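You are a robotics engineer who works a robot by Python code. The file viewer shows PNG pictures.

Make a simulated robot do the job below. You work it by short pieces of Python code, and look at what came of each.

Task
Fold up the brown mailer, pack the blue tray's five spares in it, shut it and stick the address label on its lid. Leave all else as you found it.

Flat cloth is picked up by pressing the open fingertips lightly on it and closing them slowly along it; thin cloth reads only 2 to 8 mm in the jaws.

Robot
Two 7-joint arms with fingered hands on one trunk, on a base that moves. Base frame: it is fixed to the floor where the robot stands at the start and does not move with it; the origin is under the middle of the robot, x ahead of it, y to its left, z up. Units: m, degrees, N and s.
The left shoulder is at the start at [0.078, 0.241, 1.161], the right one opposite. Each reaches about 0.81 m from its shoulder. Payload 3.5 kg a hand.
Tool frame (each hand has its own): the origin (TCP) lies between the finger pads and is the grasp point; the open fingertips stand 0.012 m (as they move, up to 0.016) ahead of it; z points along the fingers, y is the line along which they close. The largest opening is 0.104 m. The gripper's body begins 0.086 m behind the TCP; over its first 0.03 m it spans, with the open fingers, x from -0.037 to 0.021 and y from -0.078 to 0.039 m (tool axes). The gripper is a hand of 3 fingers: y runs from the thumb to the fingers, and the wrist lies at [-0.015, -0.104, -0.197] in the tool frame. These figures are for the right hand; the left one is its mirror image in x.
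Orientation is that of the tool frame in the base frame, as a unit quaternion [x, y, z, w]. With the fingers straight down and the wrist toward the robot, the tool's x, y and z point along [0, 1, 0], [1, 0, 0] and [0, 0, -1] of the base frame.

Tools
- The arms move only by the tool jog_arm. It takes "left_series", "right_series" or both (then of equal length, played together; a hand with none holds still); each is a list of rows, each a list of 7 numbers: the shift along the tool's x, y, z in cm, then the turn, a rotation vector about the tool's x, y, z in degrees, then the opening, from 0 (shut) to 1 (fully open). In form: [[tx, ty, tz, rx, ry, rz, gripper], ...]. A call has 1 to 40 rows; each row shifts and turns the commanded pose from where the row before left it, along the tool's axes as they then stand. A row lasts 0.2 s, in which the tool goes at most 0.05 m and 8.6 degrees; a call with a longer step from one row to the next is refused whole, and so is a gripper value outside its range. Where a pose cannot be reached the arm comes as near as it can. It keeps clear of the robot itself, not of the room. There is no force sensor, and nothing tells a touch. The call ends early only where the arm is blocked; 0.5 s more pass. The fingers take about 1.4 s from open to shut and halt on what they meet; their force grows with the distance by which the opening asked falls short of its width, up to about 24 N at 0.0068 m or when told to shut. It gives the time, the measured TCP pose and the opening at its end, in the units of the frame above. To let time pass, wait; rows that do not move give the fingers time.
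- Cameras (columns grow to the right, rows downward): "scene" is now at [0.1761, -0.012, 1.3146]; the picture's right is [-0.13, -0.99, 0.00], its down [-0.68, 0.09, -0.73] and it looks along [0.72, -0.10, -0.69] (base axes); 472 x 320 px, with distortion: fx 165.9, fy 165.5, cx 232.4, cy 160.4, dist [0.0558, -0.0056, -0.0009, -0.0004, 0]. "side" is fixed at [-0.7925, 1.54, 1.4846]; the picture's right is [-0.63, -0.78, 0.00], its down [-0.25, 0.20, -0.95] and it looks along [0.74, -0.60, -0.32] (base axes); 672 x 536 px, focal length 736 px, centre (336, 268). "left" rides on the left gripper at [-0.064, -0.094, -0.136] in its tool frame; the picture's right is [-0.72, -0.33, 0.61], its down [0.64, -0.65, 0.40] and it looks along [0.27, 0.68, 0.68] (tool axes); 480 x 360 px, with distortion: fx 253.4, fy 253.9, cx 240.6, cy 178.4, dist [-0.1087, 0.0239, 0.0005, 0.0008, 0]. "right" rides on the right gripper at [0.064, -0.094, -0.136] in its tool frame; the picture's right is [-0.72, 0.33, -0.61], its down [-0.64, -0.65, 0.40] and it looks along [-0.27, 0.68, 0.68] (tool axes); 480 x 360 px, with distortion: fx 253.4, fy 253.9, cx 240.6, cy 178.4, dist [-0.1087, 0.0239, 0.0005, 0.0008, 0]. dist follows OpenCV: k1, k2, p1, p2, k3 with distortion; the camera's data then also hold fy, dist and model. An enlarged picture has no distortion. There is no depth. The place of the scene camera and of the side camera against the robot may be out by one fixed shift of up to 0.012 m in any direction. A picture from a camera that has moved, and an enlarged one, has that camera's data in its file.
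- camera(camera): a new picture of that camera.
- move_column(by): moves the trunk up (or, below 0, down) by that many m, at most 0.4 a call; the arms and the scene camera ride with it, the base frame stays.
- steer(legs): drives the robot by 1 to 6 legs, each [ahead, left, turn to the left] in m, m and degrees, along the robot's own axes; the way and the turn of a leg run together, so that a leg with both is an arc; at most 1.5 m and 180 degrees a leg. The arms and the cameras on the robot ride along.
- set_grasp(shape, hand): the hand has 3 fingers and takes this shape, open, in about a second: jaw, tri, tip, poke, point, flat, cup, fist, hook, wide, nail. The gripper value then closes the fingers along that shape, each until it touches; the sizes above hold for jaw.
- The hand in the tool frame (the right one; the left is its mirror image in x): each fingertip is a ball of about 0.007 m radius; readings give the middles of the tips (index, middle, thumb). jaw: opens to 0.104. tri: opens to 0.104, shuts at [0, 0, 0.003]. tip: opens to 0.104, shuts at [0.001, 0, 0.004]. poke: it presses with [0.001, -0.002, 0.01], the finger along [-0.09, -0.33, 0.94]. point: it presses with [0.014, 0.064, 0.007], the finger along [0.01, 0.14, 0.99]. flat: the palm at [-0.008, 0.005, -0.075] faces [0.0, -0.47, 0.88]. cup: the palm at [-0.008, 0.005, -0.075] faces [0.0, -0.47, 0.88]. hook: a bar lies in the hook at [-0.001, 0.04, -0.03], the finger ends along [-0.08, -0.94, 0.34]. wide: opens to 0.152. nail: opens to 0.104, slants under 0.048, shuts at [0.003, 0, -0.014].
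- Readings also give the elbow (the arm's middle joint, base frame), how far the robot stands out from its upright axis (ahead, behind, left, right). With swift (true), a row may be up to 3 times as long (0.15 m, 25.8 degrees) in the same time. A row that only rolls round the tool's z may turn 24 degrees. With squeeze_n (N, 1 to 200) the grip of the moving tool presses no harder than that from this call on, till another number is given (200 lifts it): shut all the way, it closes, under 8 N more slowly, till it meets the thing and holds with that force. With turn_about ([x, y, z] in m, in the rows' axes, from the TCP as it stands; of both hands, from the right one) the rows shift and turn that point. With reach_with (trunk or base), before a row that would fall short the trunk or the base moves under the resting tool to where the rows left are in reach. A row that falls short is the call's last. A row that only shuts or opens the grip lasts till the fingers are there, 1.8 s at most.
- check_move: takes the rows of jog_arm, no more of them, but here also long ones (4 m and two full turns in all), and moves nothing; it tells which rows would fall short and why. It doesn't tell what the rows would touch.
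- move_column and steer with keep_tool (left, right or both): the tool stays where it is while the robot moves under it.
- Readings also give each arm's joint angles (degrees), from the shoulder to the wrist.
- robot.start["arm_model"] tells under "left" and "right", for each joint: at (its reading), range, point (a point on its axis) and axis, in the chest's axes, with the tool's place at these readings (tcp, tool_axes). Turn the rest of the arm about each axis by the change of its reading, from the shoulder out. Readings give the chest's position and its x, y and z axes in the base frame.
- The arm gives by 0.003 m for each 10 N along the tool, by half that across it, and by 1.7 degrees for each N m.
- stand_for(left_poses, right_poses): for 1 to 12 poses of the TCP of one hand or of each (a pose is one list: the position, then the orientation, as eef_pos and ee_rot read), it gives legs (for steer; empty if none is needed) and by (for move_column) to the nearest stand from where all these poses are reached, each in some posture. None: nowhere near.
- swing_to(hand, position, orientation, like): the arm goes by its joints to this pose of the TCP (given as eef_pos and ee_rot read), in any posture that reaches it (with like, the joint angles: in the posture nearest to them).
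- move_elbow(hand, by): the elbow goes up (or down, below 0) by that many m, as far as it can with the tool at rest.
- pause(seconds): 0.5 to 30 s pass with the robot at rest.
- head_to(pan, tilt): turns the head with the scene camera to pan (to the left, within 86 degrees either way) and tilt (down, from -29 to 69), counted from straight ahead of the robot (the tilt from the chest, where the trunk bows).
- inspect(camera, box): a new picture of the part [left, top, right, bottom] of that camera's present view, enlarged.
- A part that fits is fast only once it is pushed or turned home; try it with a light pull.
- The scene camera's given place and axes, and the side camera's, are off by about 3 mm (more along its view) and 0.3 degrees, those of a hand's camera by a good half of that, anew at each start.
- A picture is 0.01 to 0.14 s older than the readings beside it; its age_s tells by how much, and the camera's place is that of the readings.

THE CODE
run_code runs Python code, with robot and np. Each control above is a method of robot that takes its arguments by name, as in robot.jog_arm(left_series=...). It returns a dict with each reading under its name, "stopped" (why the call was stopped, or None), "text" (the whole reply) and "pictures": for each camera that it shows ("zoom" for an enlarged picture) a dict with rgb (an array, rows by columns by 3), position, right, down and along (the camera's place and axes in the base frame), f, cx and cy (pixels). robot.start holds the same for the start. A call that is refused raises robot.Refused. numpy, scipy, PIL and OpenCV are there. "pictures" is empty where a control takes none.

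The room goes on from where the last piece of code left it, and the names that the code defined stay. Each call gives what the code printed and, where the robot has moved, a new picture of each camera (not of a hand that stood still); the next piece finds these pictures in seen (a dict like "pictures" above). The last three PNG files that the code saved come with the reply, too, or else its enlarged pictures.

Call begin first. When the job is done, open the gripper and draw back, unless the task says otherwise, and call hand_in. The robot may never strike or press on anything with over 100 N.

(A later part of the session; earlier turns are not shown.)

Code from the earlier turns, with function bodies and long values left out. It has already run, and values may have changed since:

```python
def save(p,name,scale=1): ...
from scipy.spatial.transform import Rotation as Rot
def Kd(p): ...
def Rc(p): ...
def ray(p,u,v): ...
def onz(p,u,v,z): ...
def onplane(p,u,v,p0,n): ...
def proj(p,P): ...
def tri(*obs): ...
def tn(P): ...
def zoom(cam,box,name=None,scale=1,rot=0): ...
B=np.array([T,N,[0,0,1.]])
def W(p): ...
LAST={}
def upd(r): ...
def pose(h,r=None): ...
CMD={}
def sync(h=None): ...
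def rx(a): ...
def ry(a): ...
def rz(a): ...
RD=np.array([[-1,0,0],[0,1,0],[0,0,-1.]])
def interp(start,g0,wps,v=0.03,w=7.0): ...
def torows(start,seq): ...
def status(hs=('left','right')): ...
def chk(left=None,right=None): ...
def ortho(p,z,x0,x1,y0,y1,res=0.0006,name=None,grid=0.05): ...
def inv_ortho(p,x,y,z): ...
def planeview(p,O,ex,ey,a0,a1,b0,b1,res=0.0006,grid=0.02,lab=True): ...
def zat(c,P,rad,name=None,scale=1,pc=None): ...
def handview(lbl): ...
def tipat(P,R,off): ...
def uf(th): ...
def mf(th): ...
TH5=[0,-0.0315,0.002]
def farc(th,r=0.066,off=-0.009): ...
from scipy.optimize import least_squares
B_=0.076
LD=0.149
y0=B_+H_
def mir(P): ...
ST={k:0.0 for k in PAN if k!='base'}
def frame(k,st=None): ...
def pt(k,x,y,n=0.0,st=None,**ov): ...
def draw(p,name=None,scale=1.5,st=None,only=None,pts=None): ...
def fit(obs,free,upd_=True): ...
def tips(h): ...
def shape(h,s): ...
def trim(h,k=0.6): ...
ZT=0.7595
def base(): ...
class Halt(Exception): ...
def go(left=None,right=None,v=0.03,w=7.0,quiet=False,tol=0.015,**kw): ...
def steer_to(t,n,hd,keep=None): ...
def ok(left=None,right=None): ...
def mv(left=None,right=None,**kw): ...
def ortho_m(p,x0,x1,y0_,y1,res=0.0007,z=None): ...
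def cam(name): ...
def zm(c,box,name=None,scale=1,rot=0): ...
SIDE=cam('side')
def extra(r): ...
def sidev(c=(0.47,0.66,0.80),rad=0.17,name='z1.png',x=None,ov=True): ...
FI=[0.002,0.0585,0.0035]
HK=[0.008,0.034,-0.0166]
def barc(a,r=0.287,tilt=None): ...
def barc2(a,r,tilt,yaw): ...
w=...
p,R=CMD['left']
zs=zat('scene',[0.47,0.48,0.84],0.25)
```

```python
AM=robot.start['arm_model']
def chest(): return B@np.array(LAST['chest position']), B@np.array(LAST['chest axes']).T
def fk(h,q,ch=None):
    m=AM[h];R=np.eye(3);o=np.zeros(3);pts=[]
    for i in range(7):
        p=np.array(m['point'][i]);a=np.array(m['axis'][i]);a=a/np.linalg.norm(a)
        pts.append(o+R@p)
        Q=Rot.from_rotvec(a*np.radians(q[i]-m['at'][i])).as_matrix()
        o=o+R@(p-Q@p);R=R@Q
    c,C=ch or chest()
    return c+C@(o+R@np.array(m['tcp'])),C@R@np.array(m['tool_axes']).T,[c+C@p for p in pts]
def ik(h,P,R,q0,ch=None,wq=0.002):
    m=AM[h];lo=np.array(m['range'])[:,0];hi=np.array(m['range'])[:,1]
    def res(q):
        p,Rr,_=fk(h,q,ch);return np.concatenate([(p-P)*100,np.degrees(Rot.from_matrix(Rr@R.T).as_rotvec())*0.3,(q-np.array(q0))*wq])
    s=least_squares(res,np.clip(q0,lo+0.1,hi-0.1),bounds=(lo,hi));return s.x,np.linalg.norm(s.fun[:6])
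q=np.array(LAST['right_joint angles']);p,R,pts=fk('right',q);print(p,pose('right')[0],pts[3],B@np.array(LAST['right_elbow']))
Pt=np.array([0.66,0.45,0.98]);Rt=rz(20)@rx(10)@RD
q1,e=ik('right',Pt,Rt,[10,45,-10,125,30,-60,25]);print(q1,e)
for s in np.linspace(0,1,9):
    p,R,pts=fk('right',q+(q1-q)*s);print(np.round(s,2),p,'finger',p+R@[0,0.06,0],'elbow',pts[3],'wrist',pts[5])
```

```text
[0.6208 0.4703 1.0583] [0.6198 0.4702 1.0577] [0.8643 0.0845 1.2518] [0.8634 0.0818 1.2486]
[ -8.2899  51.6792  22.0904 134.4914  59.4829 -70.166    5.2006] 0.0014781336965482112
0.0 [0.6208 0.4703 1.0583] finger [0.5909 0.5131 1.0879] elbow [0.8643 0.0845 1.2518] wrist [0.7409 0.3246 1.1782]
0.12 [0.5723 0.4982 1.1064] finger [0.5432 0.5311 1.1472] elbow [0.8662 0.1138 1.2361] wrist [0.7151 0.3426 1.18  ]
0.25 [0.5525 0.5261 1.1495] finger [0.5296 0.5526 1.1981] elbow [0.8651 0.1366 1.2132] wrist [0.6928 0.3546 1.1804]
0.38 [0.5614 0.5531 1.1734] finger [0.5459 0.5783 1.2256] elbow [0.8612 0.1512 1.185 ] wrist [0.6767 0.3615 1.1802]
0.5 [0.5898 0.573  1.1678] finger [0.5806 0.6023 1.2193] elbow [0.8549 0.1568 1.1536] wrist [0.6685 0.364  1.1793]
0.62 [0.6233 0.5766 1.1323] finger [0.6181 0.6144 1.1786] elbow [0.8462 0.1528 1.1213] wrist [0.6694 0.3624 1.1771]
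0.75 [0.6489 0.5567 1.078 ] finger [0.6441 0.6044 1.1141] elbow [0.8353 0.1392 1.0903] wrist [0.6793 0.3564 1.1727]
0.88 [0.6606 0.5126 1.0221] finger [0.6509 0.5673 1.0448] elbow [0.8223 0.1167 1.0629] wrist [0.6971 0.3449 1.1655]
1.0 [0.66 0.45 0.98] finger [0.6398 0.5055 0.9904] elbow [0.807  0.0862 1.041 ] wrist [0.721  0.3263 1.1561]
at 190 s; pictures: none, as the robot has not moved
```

```python
def swing(h,P,R,like,show=True,do=True):
    q=np.array(LAST[h+'_joint angles']);q1,e=ik(h,np.array(P),R,like);print('target q',np.round(q1),'err',round(e,3))
    if show:
        for s in np.linspace(0,1,7):
            p,Rr,pts=fk(h,q+(q1-q)*s);print(np.round(s,2),'thumb',np.round(p+Rr@[0,-0.06,0],3),'finger',np.round(p+Rr@[0,0.06,0],3),'elbow',np.round(pts[3],3),'wrist',np.round(pts[5],3))
    if do:
        r=upd(robot.swing_to(hand=h,position=[float(x) for x in B.T@np.array(P)],orientation=[float(x) for x in Rot.from_matrix(B.T@R).as_quat()],like=[float(x) for x in q1]))
        print(r['stopped'],extra(r));CMD[h]=(np.array(P,float),R);status([h])
        if r['stopped']: sync(h);raise Halt()
Pt=np.array([0.68,0.50,1.09]);Rt=rz(10)@rx(30)@RD
swing('right',Pt,Rt,[20,45,-15,130,10,-60,45],do=False)
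```

```text
target q [ -0.  50.  29. 137.  54. -65.  15.] err 0.002
0.0 thumb [0.651 0.428 1.029] finger [0.591 0.513 1.088] elbow [0.864 0.084 1.252] wrist [0.741 0.325 1.178]
0.17 thumb [0.584 0.478 1.092] finger [0.529 0.536 1.182] elbow [0.866 0.123 1.229] wrist [0.705 0.348 1.19 ]
0.33 thumb [0.561 0.518 1.151] finger [0.525 0.559 1.258] elbow [0.863 0.15  1.196] wrist [0.678 0.36  1.201]
0.5 thumb [0.582 0.544 1.178] finger [0.566 0.586 1.289] elbow [0.854 0.163 1.156] wrist [0.666 0.362 1.211]
0.67 thumb [0.625 0.545 1.159] finger [0.622 0.605 1.263] elbow [0.842 0.16  1.113] wrist [0.672 0.356 1.217]
0.83 thumb [0.663 0.512 1.11 ] finger [0.661 0.596 1.195] elbow [0.825 0.142 1.072] wrist [0.694 0.342 1.217]
1.0 thumb [0.689 0.449 1.06 ] finger [0.671 0.551 1.12 ] elbow [0.805 0.109 1.037] wrist [0.728 0.316 1.209]
at 190 s; pictures: none, as the robot has not moved
```

```python
swing('right',Pt,Rt,[20,45,-15,130,10,-60,45],show=False);trim('right')
mv(right=[([0.70,0.42,0.98],rz(10)@rx(10)@RD,0.5)]);trim('right')
upd(robot.move_column(by=0.05,keep_tool='both'));print(LAST['stopped'],extra(LAST),chest()[0]);sync()
Lc=cam('left');Rc_=cam('right');zs=zat('scene',[0.47,0.48,0.84],0.25)
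ST.update(x=0.474,y=0.446,yaw=-2.2,F=61,B=88)
draw(zs,'z1.png',2.2);draw(Rc_,'z2.png',2);
```

```text
target q [ -0.  50.  29. 137.  54. -65.  15.] err 0.002
None []
right pos [0.6793 0.5008 1.0902] err mm [-0.7  0.8  0.2] rot err [0.1 0.2 0.1] w 0.1037 elbow [0.837 0.086 1.094] q [-13.8, 62.4, 32.8, 136.9, 53.3, -52.4, 25.0]
right pos [0.7023 0.42   0.9795] err mm [ 2.3 -0.  -0.5] rot err [0.1 0.  0.1] w 0.0538 elbow [0.821 0.029 1.078] q [-29.9, 54.7, 38.8, 138.1, 58.2, -62.2, 13.5]
None [] [0.3238 0.0736 1.2741]
at 196 s; pictures: scene, right, side, z1.png, z2.png
```

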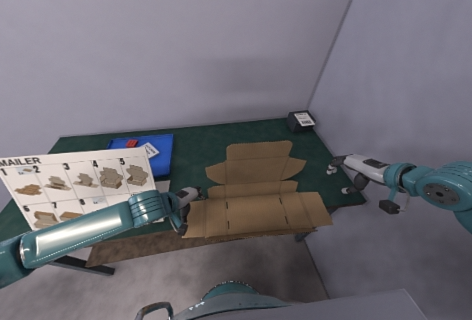

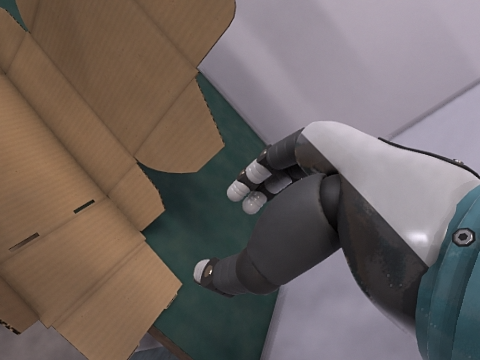

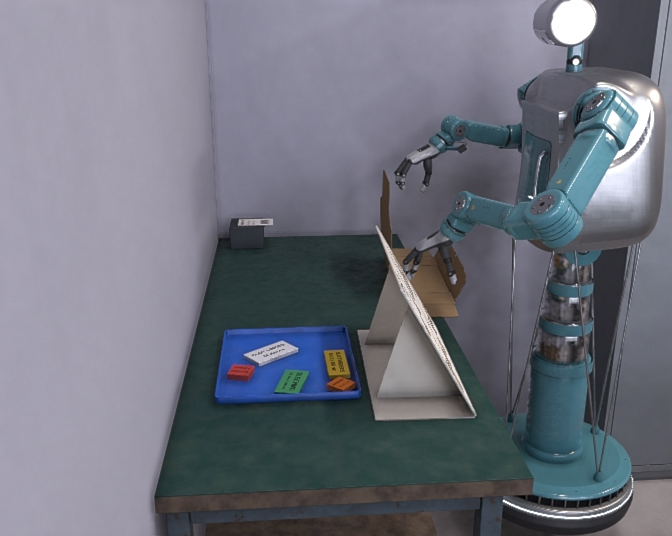

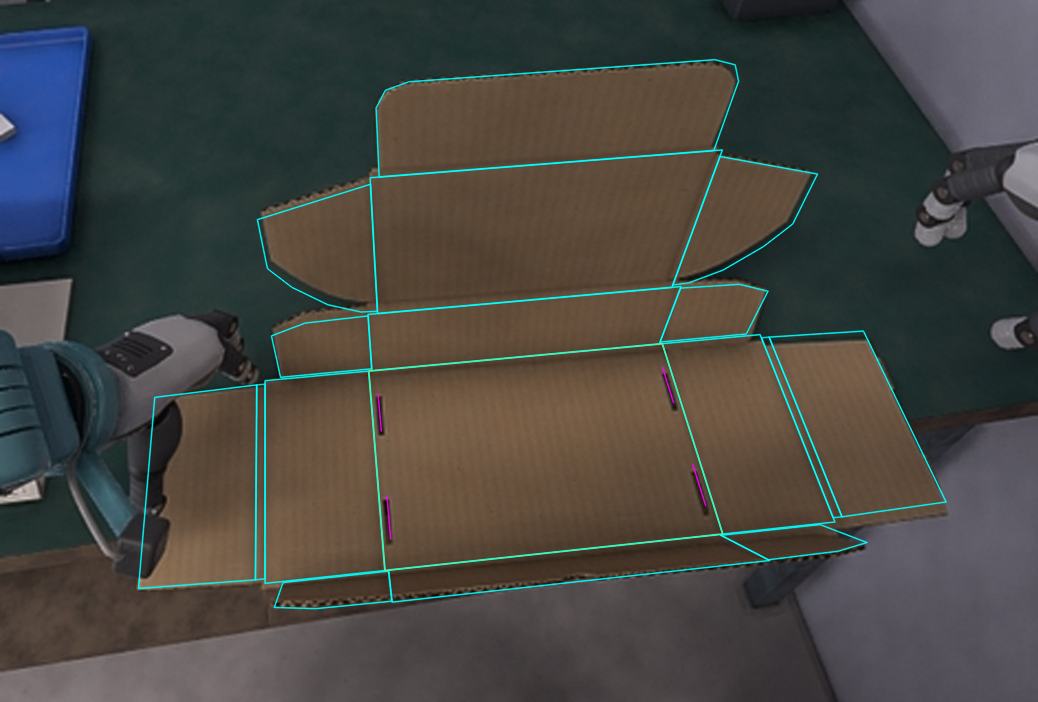

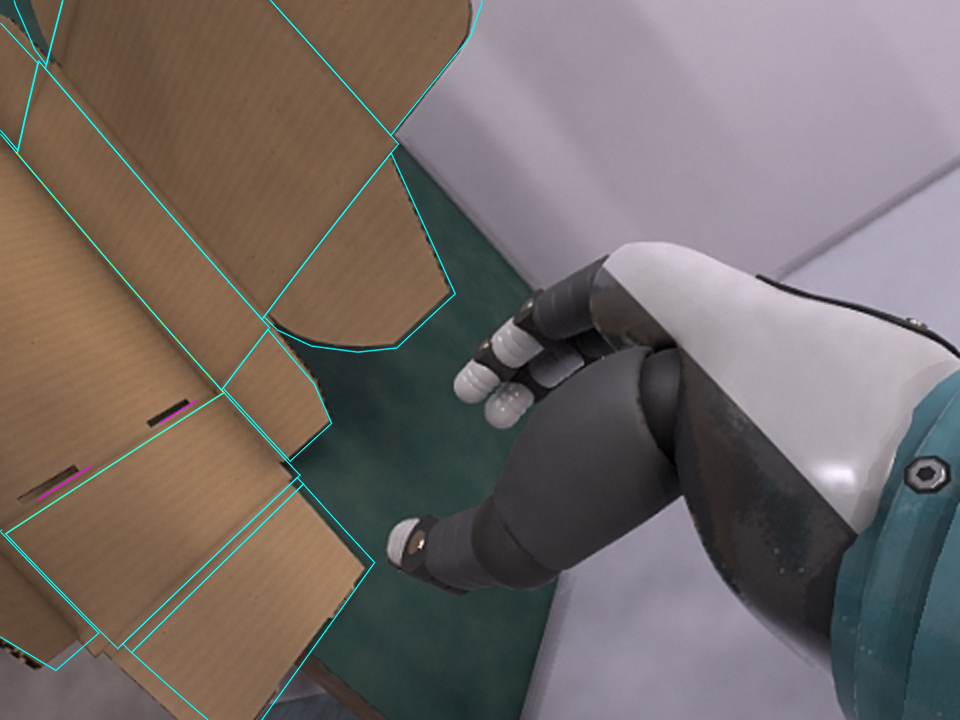

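```python
ST.update(x=0.4725,y=0.4448,yaw=-2.6,F=60)
def bp(x,y,z): 
    P=np.array([ST['x'],ST['y'],ZT])+rz(ST['yaw'])@np.array([x,y,z]);return P
def br(yaw=0,tilt=0,roll=0): return rz(ST['yaw']+yaw)@rx(tilt)@ry(roll)@RD
RLb=br(-75)
def fw(th,x=0.045,r=0.064,off=-0.0095,tilt=None,yaw=0):
    R=br(yaw,max(0,min(25,90-th)) if tilt is None else tilt)
    return (tipat(pt('F',x,-B_-r,off,F=th),R,TH5),R)
wl=[(bp(-0.20,0.0,0.09),br(-60)),(bp(-0.08,0.012,0.06),RLb),(bp(-0.08,0.012,0.025),RLb)]
P0,R0=fw(55,tilt=15)
wr=[(P0+[0.04,0.02,0.09],R0),(P0+[0,0,0.05],R0),(P0,R0)]
ok(left=wl,right=wr+[fw(t,tilt=10) for t in range(70,131,10)])
mv(left=wl);trim('left')
go(left=[(bp(-0.08,0.012,0.0095),RLb)],v=0.004)
mv(right=wr)
zs=zat('scene',[0.47,0.45,0.82],0.2);draw(zs,'z1.png',2,pts=tips('right')+tips('left'));
```

```text
12 rows: right hand would fall short: row 2, 3 (row 2: joint 4 at its end (1 is at the shoulder); short by 0.01 m and 1.0 degrees; another posture of the arm reaches the last pose; with reach_with the robot looks for a place from which the rows are in reach)
left pos [0.3909 0.4602 0.7844] err mm [-2.2 -0.2 -0.1] rot err [0.3 0.1 0.3] w 0.1022 elbow [0.056 0.336 1.093] q [58.2, 10.5, -94.4, 72.3, 66.0, -33.8, -13.8]
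left pos [0.3949 0.4617 0.773 ] err mm [1.8 1.2 4. ] rot err [ 0.5 -1.2 -0.3] w 0.1016 elbow [0.065 0.332 1.085] q [56.7, 9.1, -94.0, 68.0, 70.2, -31.4, -20.2]
5 rows: right hand would fall short: row 2, 3 (row 2: joint 4 at its end (1 is at the shoulder); short by 0.01 m and 1.0 degrees; another posture of the arm reaches the last pose; with reach_with the robot looks for a place from which the rows are in reach)
Traceback (most recent call last):
  File "code54", line 16, in <module>
    mv(right=wr)
    ~~^^^^^^^^^^
  File "code35", line 42, in mv
    if not ok(left,right): raise Halt()
                           ^^^^^^^^^^^^
Halt
at 200 s; pictures: scene, left, side
```

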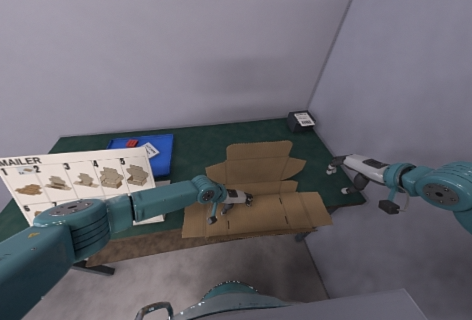

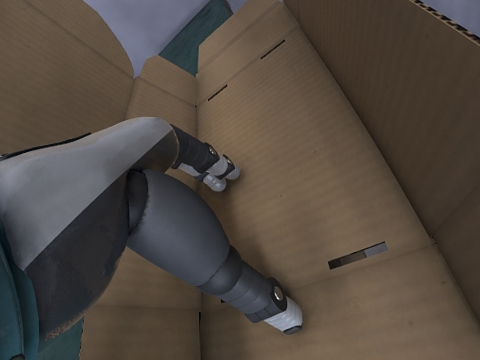

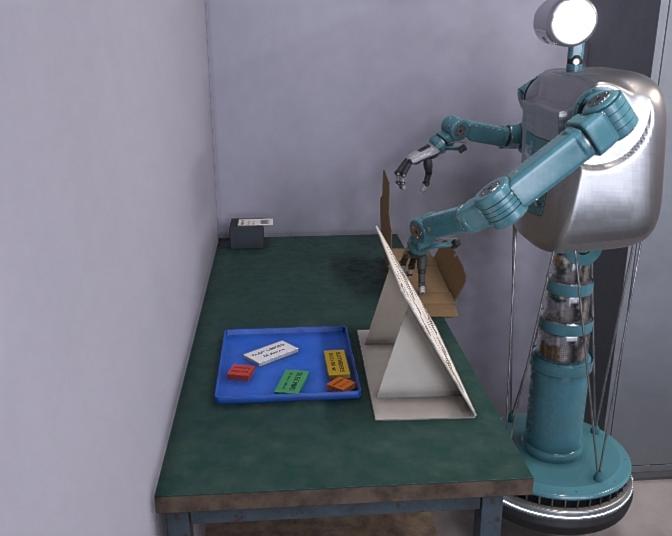

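```python
wr=[(np.array([0.62,0.43,0.88]),R0),(np.array([P0[0],P0[1]+0.015,0.862]),R0),(P0+[0,0,0.03],R0),(P0,R0)]
mv(right=wr,v=0.02);trim('right')
mv(right=[fw(t,tilt=10) for t in range(65,106,10)],v=0.008)
L_=cam('left');draw(L_,'z1.png',1.5,st=dict(ST,F=105))
mv(right=[fw(t,tilt=10) for t in (115,123,131)],v=0.008)
L_=cam('left');draw(L_,'z2.png',1.5,st=dict(ST,F=131))
```

```text
right pos [0.5118 0.3432 0.8215] err mm [-1.6 -9.   2.9] rot err [-1.6 -0.1 -0.1] w 0.0647 elbow [ 0.62  -0.062  1.017] q [-32.1, 12.7, -17.2, 128.8, -26.5, -45.8, 34.6]
right pos [0.5168 0.4081 0.8334] err mm [1.  3.2 0.2] rot err [ 0.6  0.1 -0.1] w 0.056 elbow [0.627 0.011 0.985] q [-17.4, 13.7, -16.9, 125.4, -15.5, -57.3, 29.3]
right pos [0.5187 0.4344 0.822 ] err mm [ 1.8  2.2 -1.5] rot err [ 0.4  0.  -0.1] w 0.0526 elbow [0.624 0.036 0.977] q [-12.1, 13.2, -16.7, 119.5, -13.6, -56.5, 28.5]
at 209 s; pictures: scene, right, left, side, z1.png, z2.png
```

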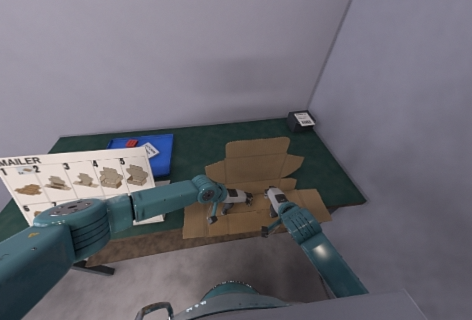

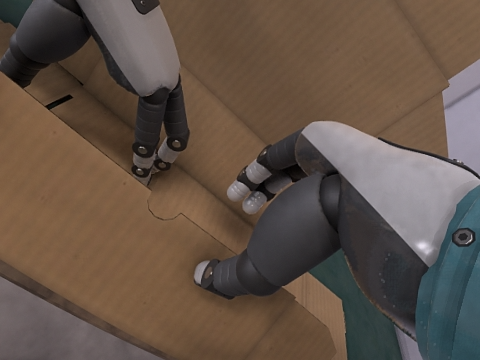

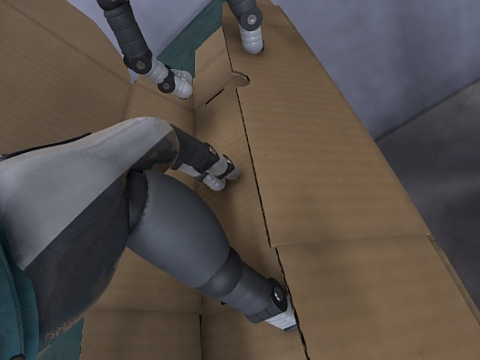

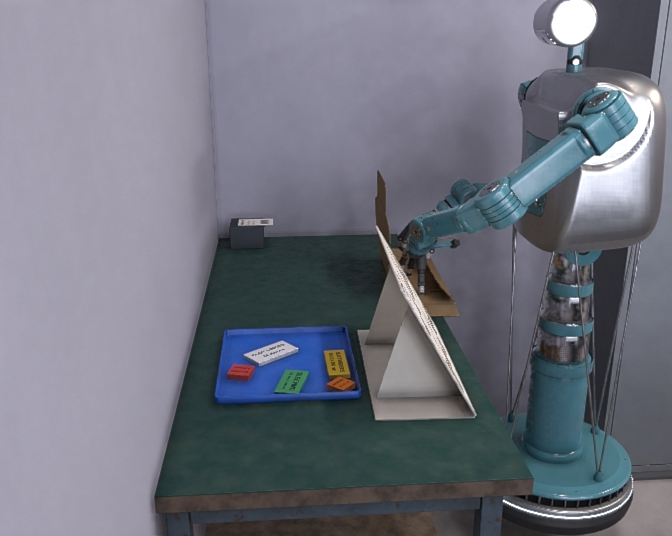

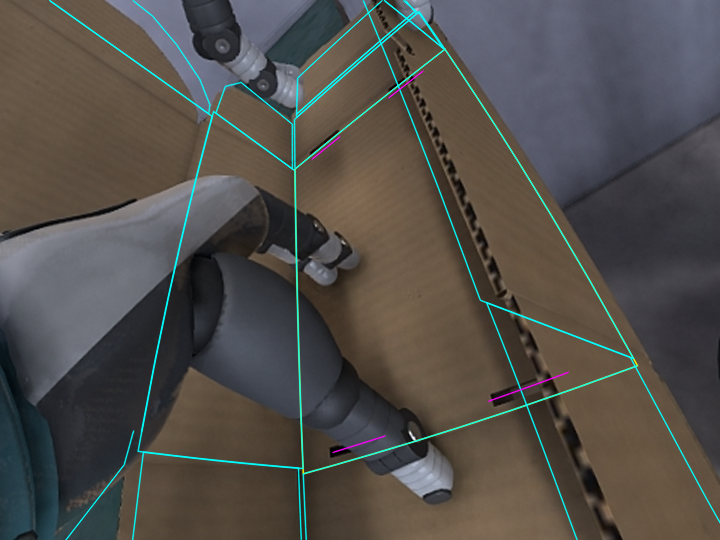

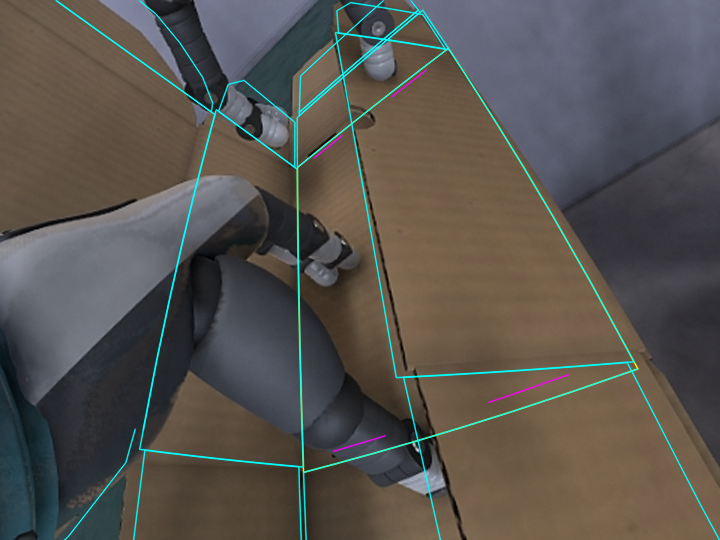

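```python
mv(right=[fw(134,tilt=10)],v=0.008,quiet=True)
mv(right=[fw(t,tilt=10) for t in (120,105,90,75)],v=0.012)
p,R=CMD['right'];mv(right=[(p+[0,0,0.045],R),([0.62,0.42,0.89],R)],quiet=True);trim('right',0.9)
L_=cam('left');draw(L_,'z1.png',2,st=dict(ST,F=90))
z=sidev((0.47,0.46,0.86),0.15,name='z2.png',ov=False);draw(z,'z2.png',1.5,st=dict(ST,F=90));
```

```text
right pos [0.5161 0.3764 0.827 ] err mm [ 1.9  4.6 -1.3] rot err [0.9 0.1 0. ] w 0.0516 elbow [ 0.63  -0.026  0.998] q [-24.1, 14.2, -17.2, 127.8, -19.2, -53.5, 31.4]
at 216 s; pictures: scene, right, side, z1.png, z2.png
```

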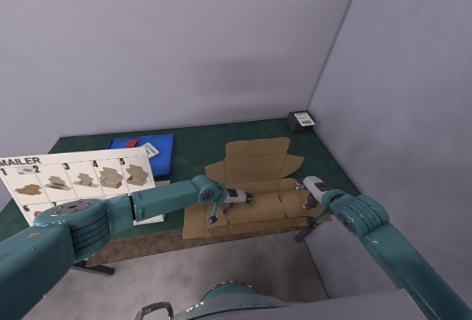

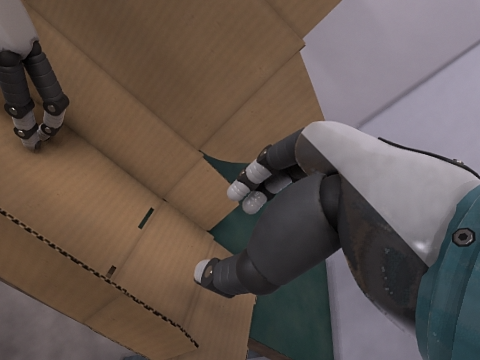

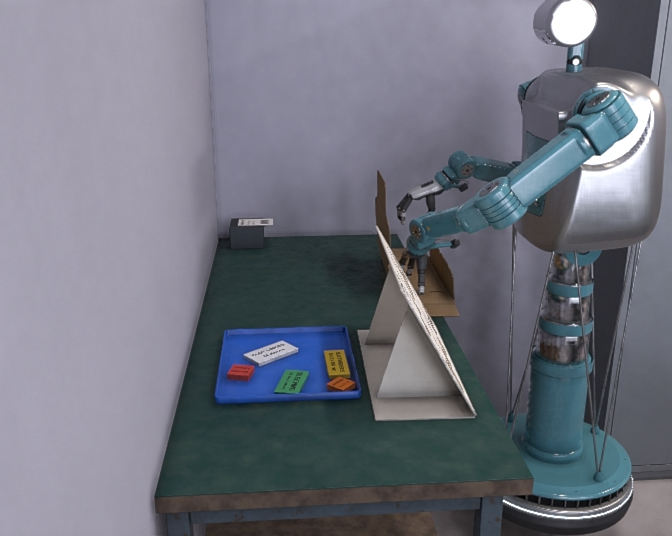

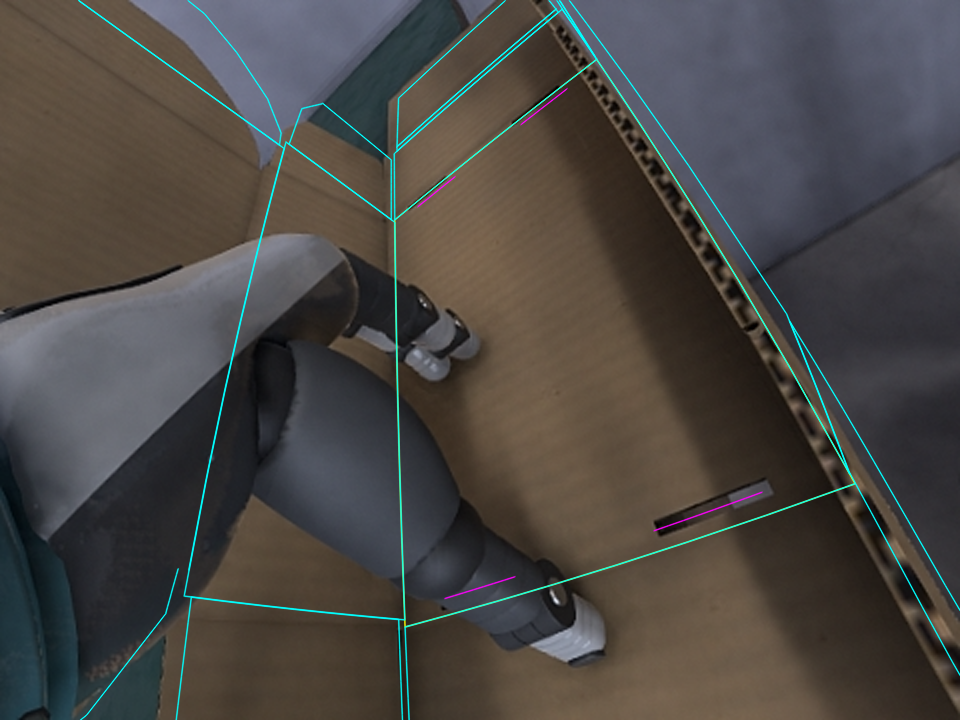

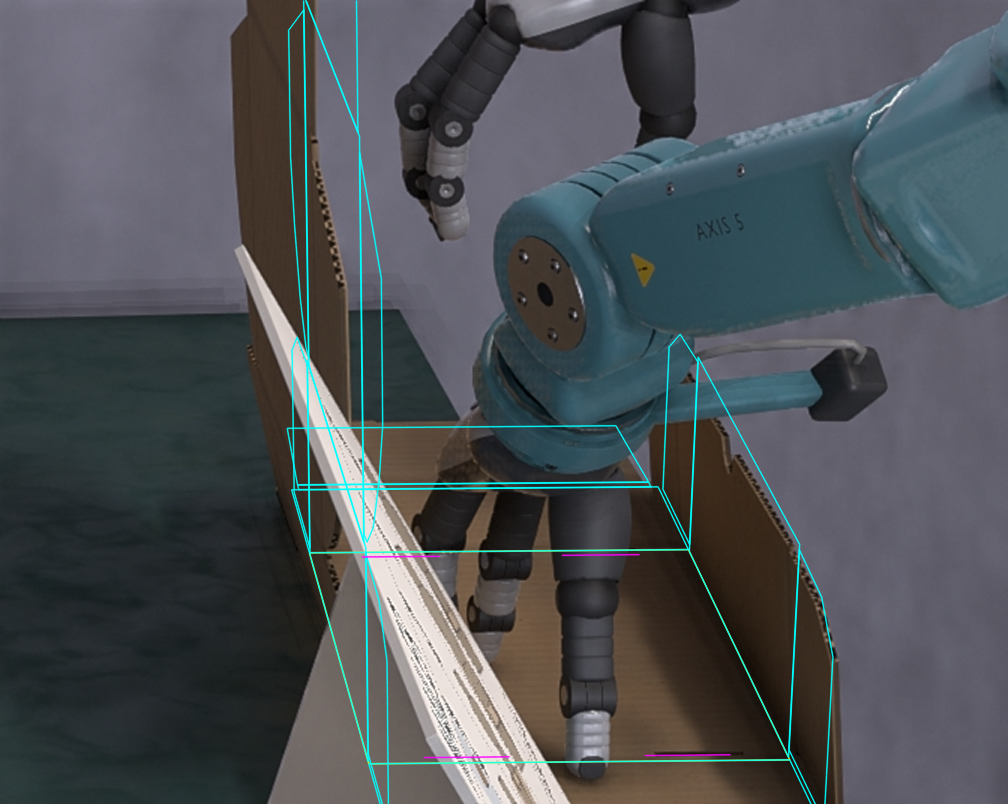

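```python
p,R=CMD['left']
mv(left=[(p+[0,0,0.02],R,None,0.007),(bp(-0.10,0.008,0.06),RLb),(bp(-0.22,0.0,0.08),br(-50)),(bp(-0.238,-0.002,0.04),br(-30,-4))],quiet=True);trim('left',0.9)
zs=zat('scene',[0.47,0.48,0.84],0.25);L_=cam('left')
ST.update(F=93,B=79,L=8,yaw=-1.6,x=0.4725,y=0.447)
draw(zs,'z1.png',2.2);draw(L_,'z2.png',2)
z=zat('side',(0.47,0.47,0.92),0.18,pc=SIDE);draw(z,'z3.png',1.5);
```

```text
at 221 s; pictures: scene, left, side, z1.png, z2.png, z3.png
```

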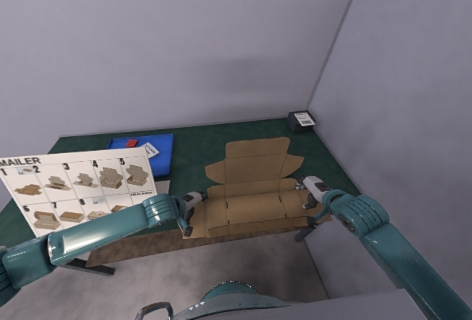

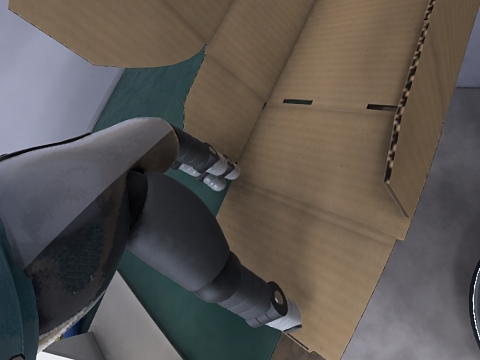

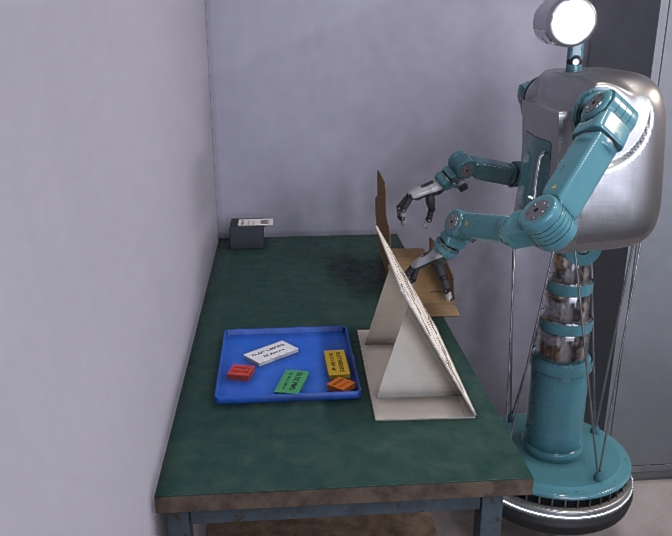

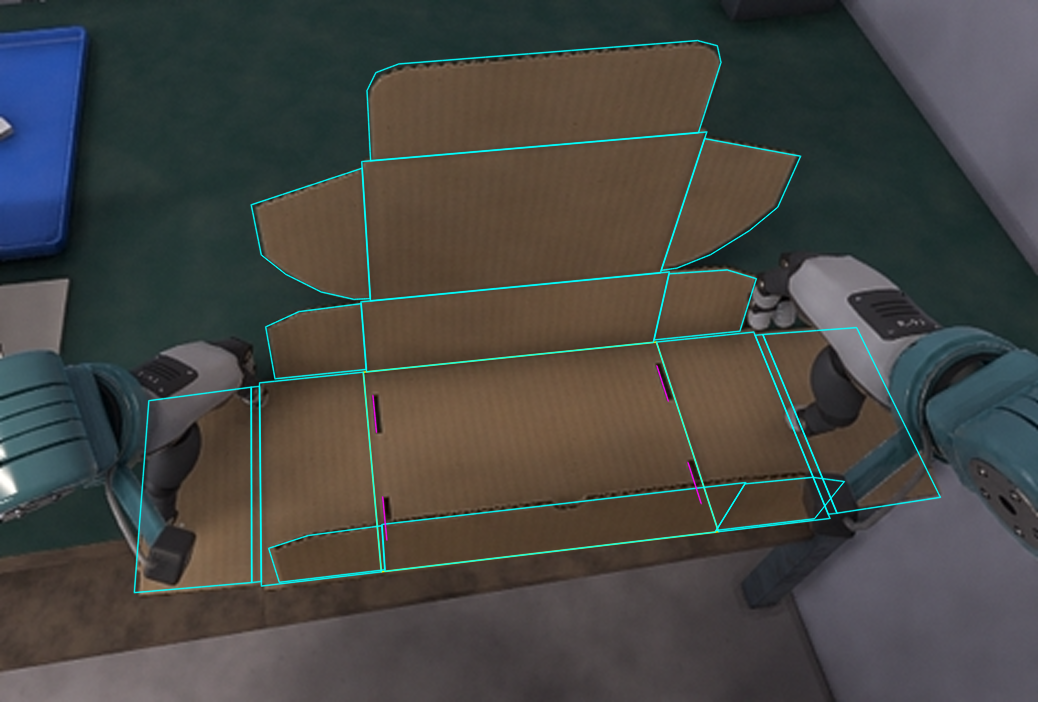

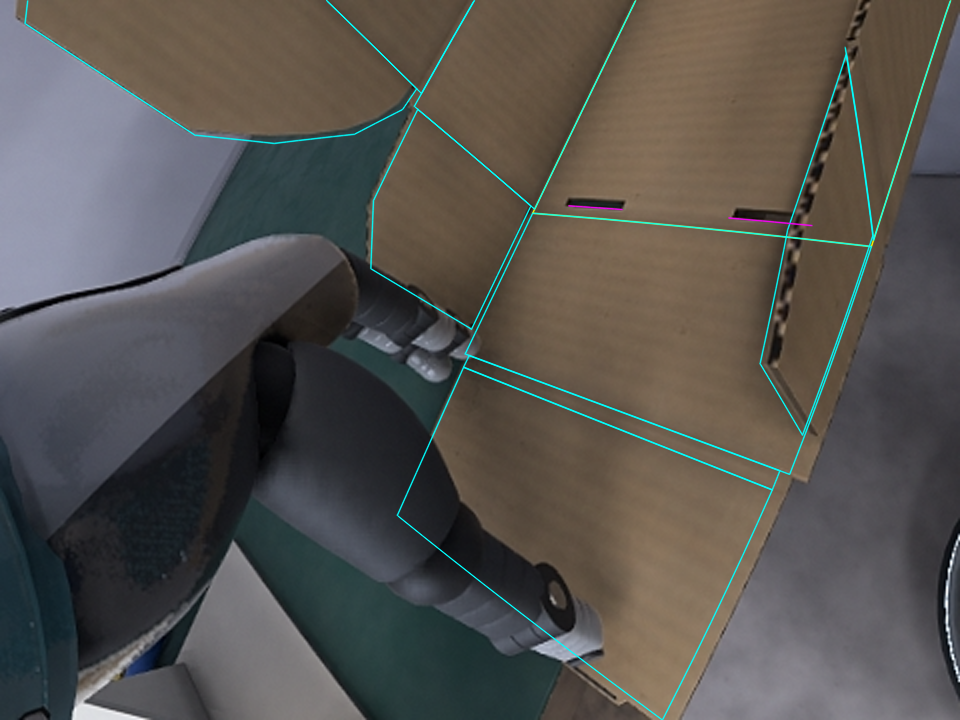

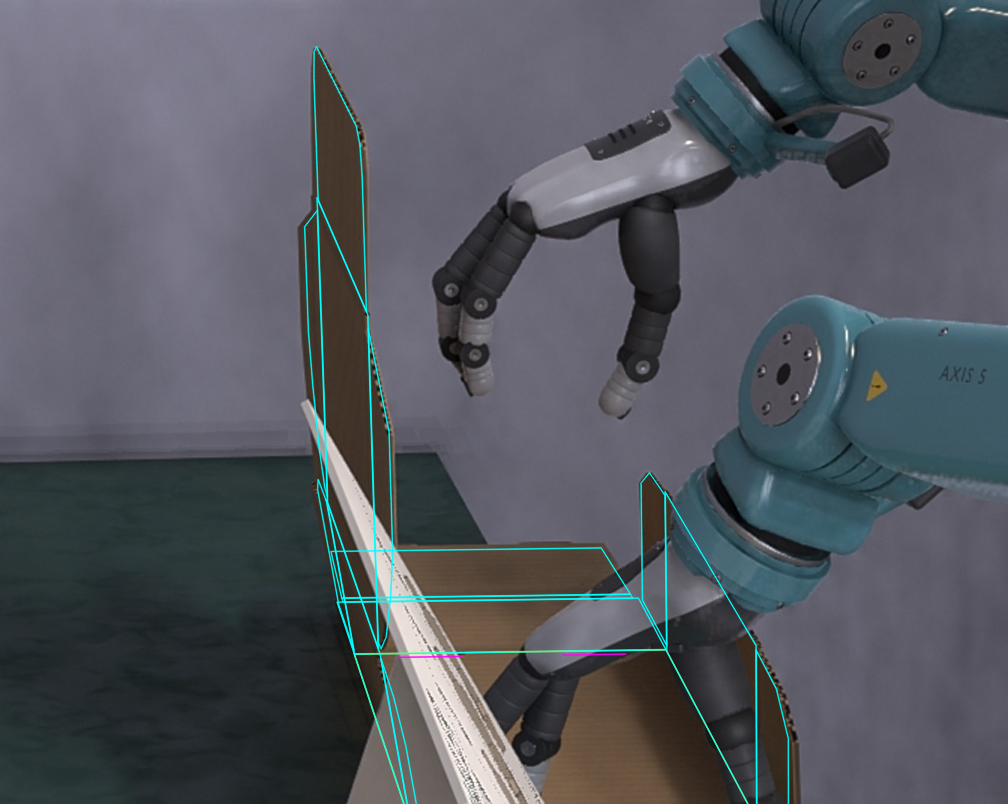

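```python
ST.update(yaw=-1.3,x=0.473,y=0.4465)
fpos=bp(-0.212,0.047,0.0045);RLh=br(-30,-4)
go(left=[(tipat(fpos+[0,0,0.012],RLh,FI),RLh),(tipat(fpos,RLh,FI),RLh,None,0.004)])
Cb=bp(0.03,0.076,0.0025)
def barc2(a,r,tilt,yaw):
    R=rz(yaw)@rx(tilt)@RD
    return (tipat(Cb+r*np.array([0,np.cos(np.radians(a)),np.sin(np.radians(a))]),R,HK),R)
mv(right=[([0.68,0.46,1.0],rz(25)@rx(25)@RD)],quiet=True)
shape('right','hook')
P1,R1=barc2(78,0.288,28,50)
w=[barc2(90,0.288,28,50),barc2(105,0.287,28,55),barc2(120,0.286,28,60),barc2(135,0.285,28,65),barc2(150,0.284,28,65)]
pre=[([0.64,0.53,1.07],rz(40)@rx(28)@RD),(P1+[0,0,0.05],R1),(P1,R1)]
ok(right=pre+w)
mv(right=pre,v=0.02)
z=sidev((0.47,0.52,0.97),0.15,x=0.50)
```

```text
left pos [0.2341 0.4504 0.7766] err mm [0.4 2.8 5. ] rot err [ 1.2 -0.5  0.1] w 0.0949 elbow [-0.064  0.255  1.061] q [40.7, 34.6, -79.5, 100.1, 17.7, -51.1, 47.1]
right pos [0.5276 0.5723 1.0119] err mm [ 0.8 -1.2 -1.2] rot err [ 0.1  0.1 -0.3] w 0.0397 elbow [0.785 0.208 1.101] q [31.5, 50.5, -28.8, 102.1, 87.2, -41.2, -33.4]
at 232 s; pictures: scene, right, left, side, z1.png
```

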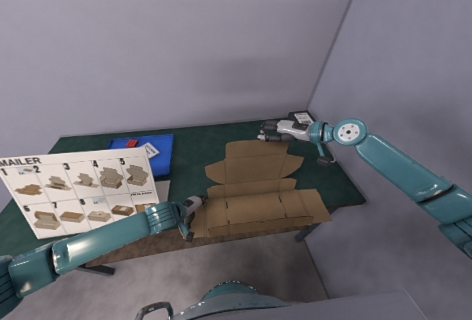

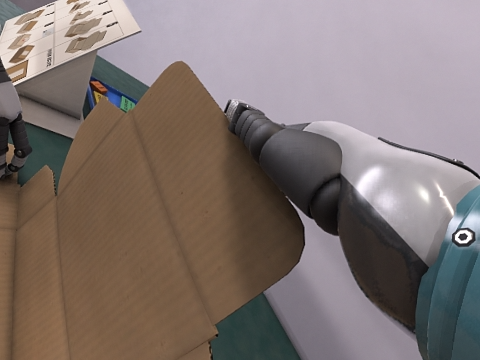

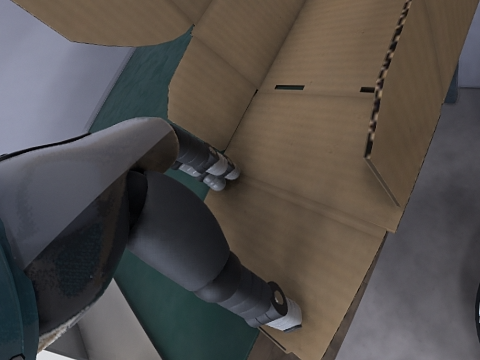

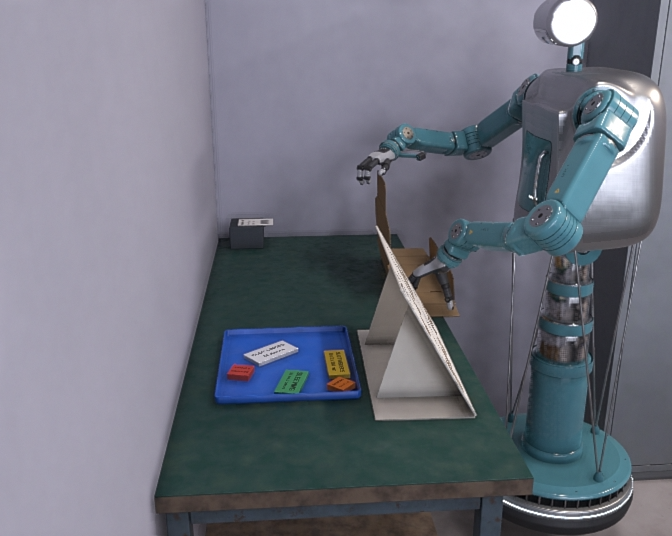

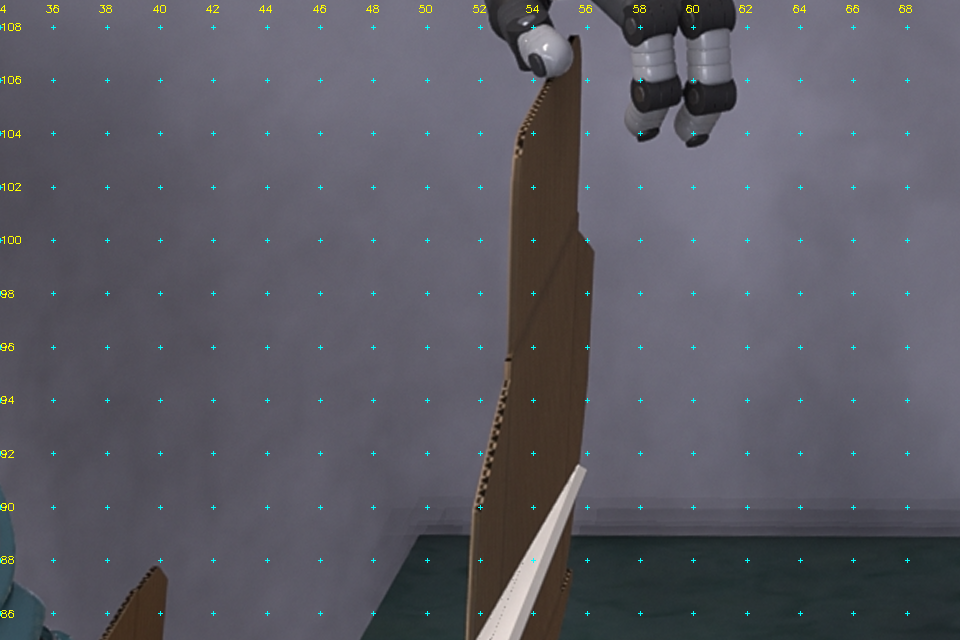

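```python
mv(right=w[:4],v=0.015,w=5)
mv(right=w[4:],v=0.012,w=5)
z=zat('side',(0.47,0.44,0.87),0.17,pc=SIDE);draw(z,'z1.png',1.5,st=dict(ST,B=132,L=24,T=4))
robot.pause(seconds=1.0)
mv(right=w[::-1][1:]+[barc2(84,0.288,28,50)],v=0.012,w=5)
z=zat('side',(0.47,0.47,0.92),0.18,pc=SIDE);draw(z,'z2.png',1.5,st=dict(ST,B=90,L=8));
```

```text
right pos [0.5292 0.3152 0.9322] err mm [ 1.  -2.9 -0.7] rot err [ 0.4  0.3 -0.3] w 0.0397 elbow [0.833 0.023 1.15 ] q [-39.0, 62.8, 5.0, 129.9, 114.8, -29.8, -79.1]
right pos [0.5279 0.2728 0.8734] err mm [-0.4 -0.9  0. ] rot err [ 0.4  0.3 -0.3] w 0.0397 elbow [ 0.802 -0.021  1.127] q [-42.6, 52.6, 0.5, 123.4, 115.1, -33.6, -94.2]
right pos [0.5275 0.5416 1.0188] err mm [ 0.6 -2.1  1. ] rot err [-0.  -0.1 -0.2] w 0.0397 elbow [0.805 0.188 1.114] q [27.5, 56.4, -28.1, 110.3, 86.1, -38.1, -28.1]
at 250 s; pictures: scene, right, side, z1.png, z2.png
```

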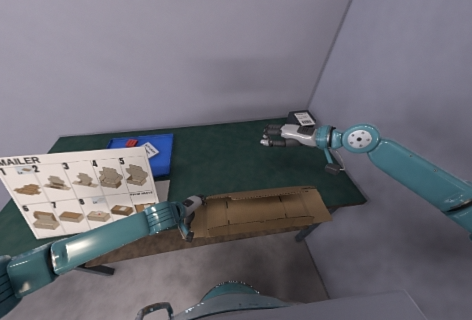

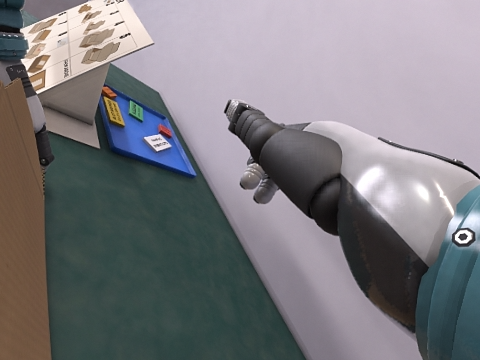

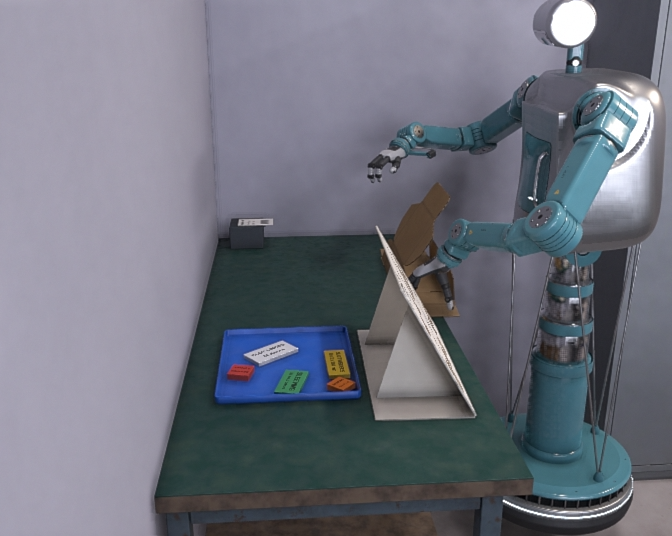

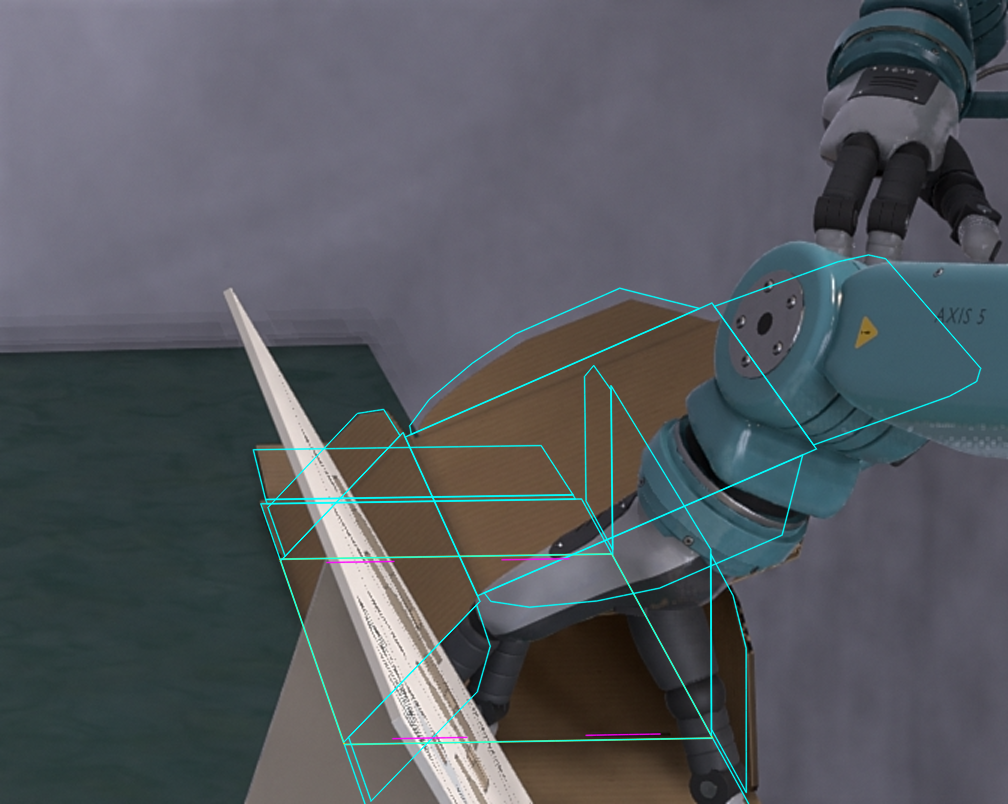

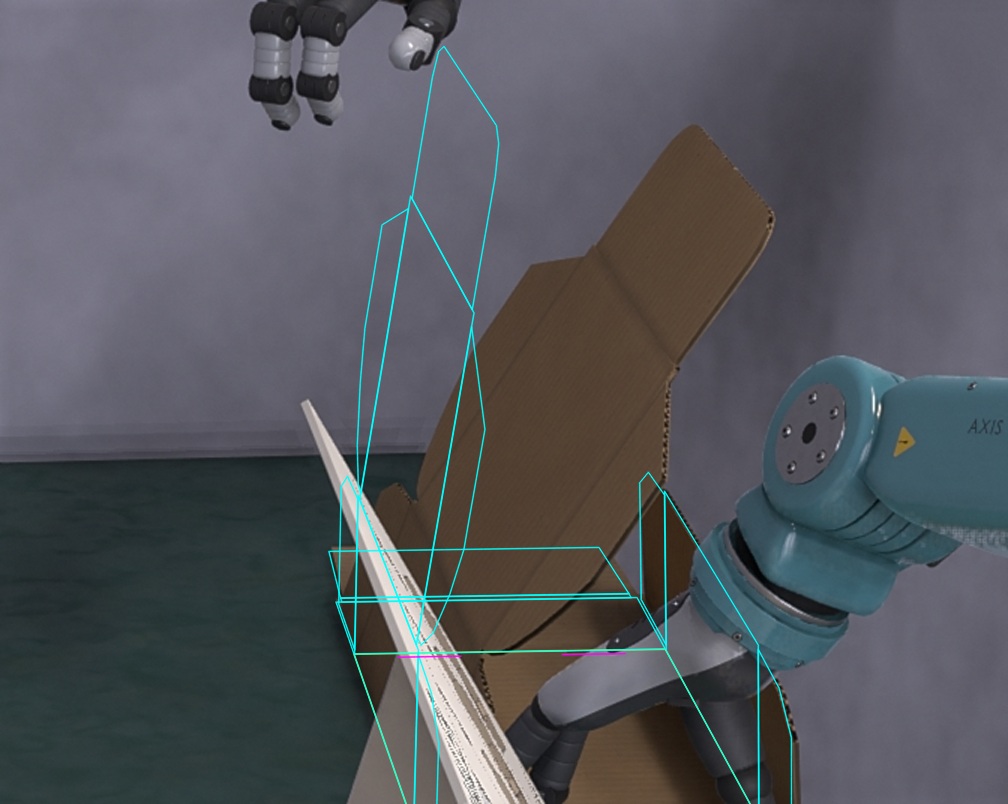

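```python
def meas(name='z1.png',**ov):
    z=zat('side',(0.47,0.47,0.92),0.18,pc=SIDE);draw(z,name,1.5,st=dict(ST,**ov));return z
fit([(z,1.5,532,265,'LR',0.182,y0+0.118),(z,1.5,664,481,'LL',-0.182,y0+0.118),(z,1.5,595,244,'L',0.11,y0+LD),(z,1.5,678,368,'L',-0.11,y0+LD),(z,1.5,413,500,'B',0.117,y0),(z,1.5,484,654,'B',-0.117,y0)],['B','L'])
upd(robot.pause(seconds=10))
z=meas()
```

```text
{'B': 109.9397, 'L': 12.5453} res mm [ 0.6  1.1 -0.5 -1.1 -1.1  2.5 -1.3  1.3  0.9  1.8 -1.2  2.3]
at 262 s; pictures: scene, side, z1.png
```

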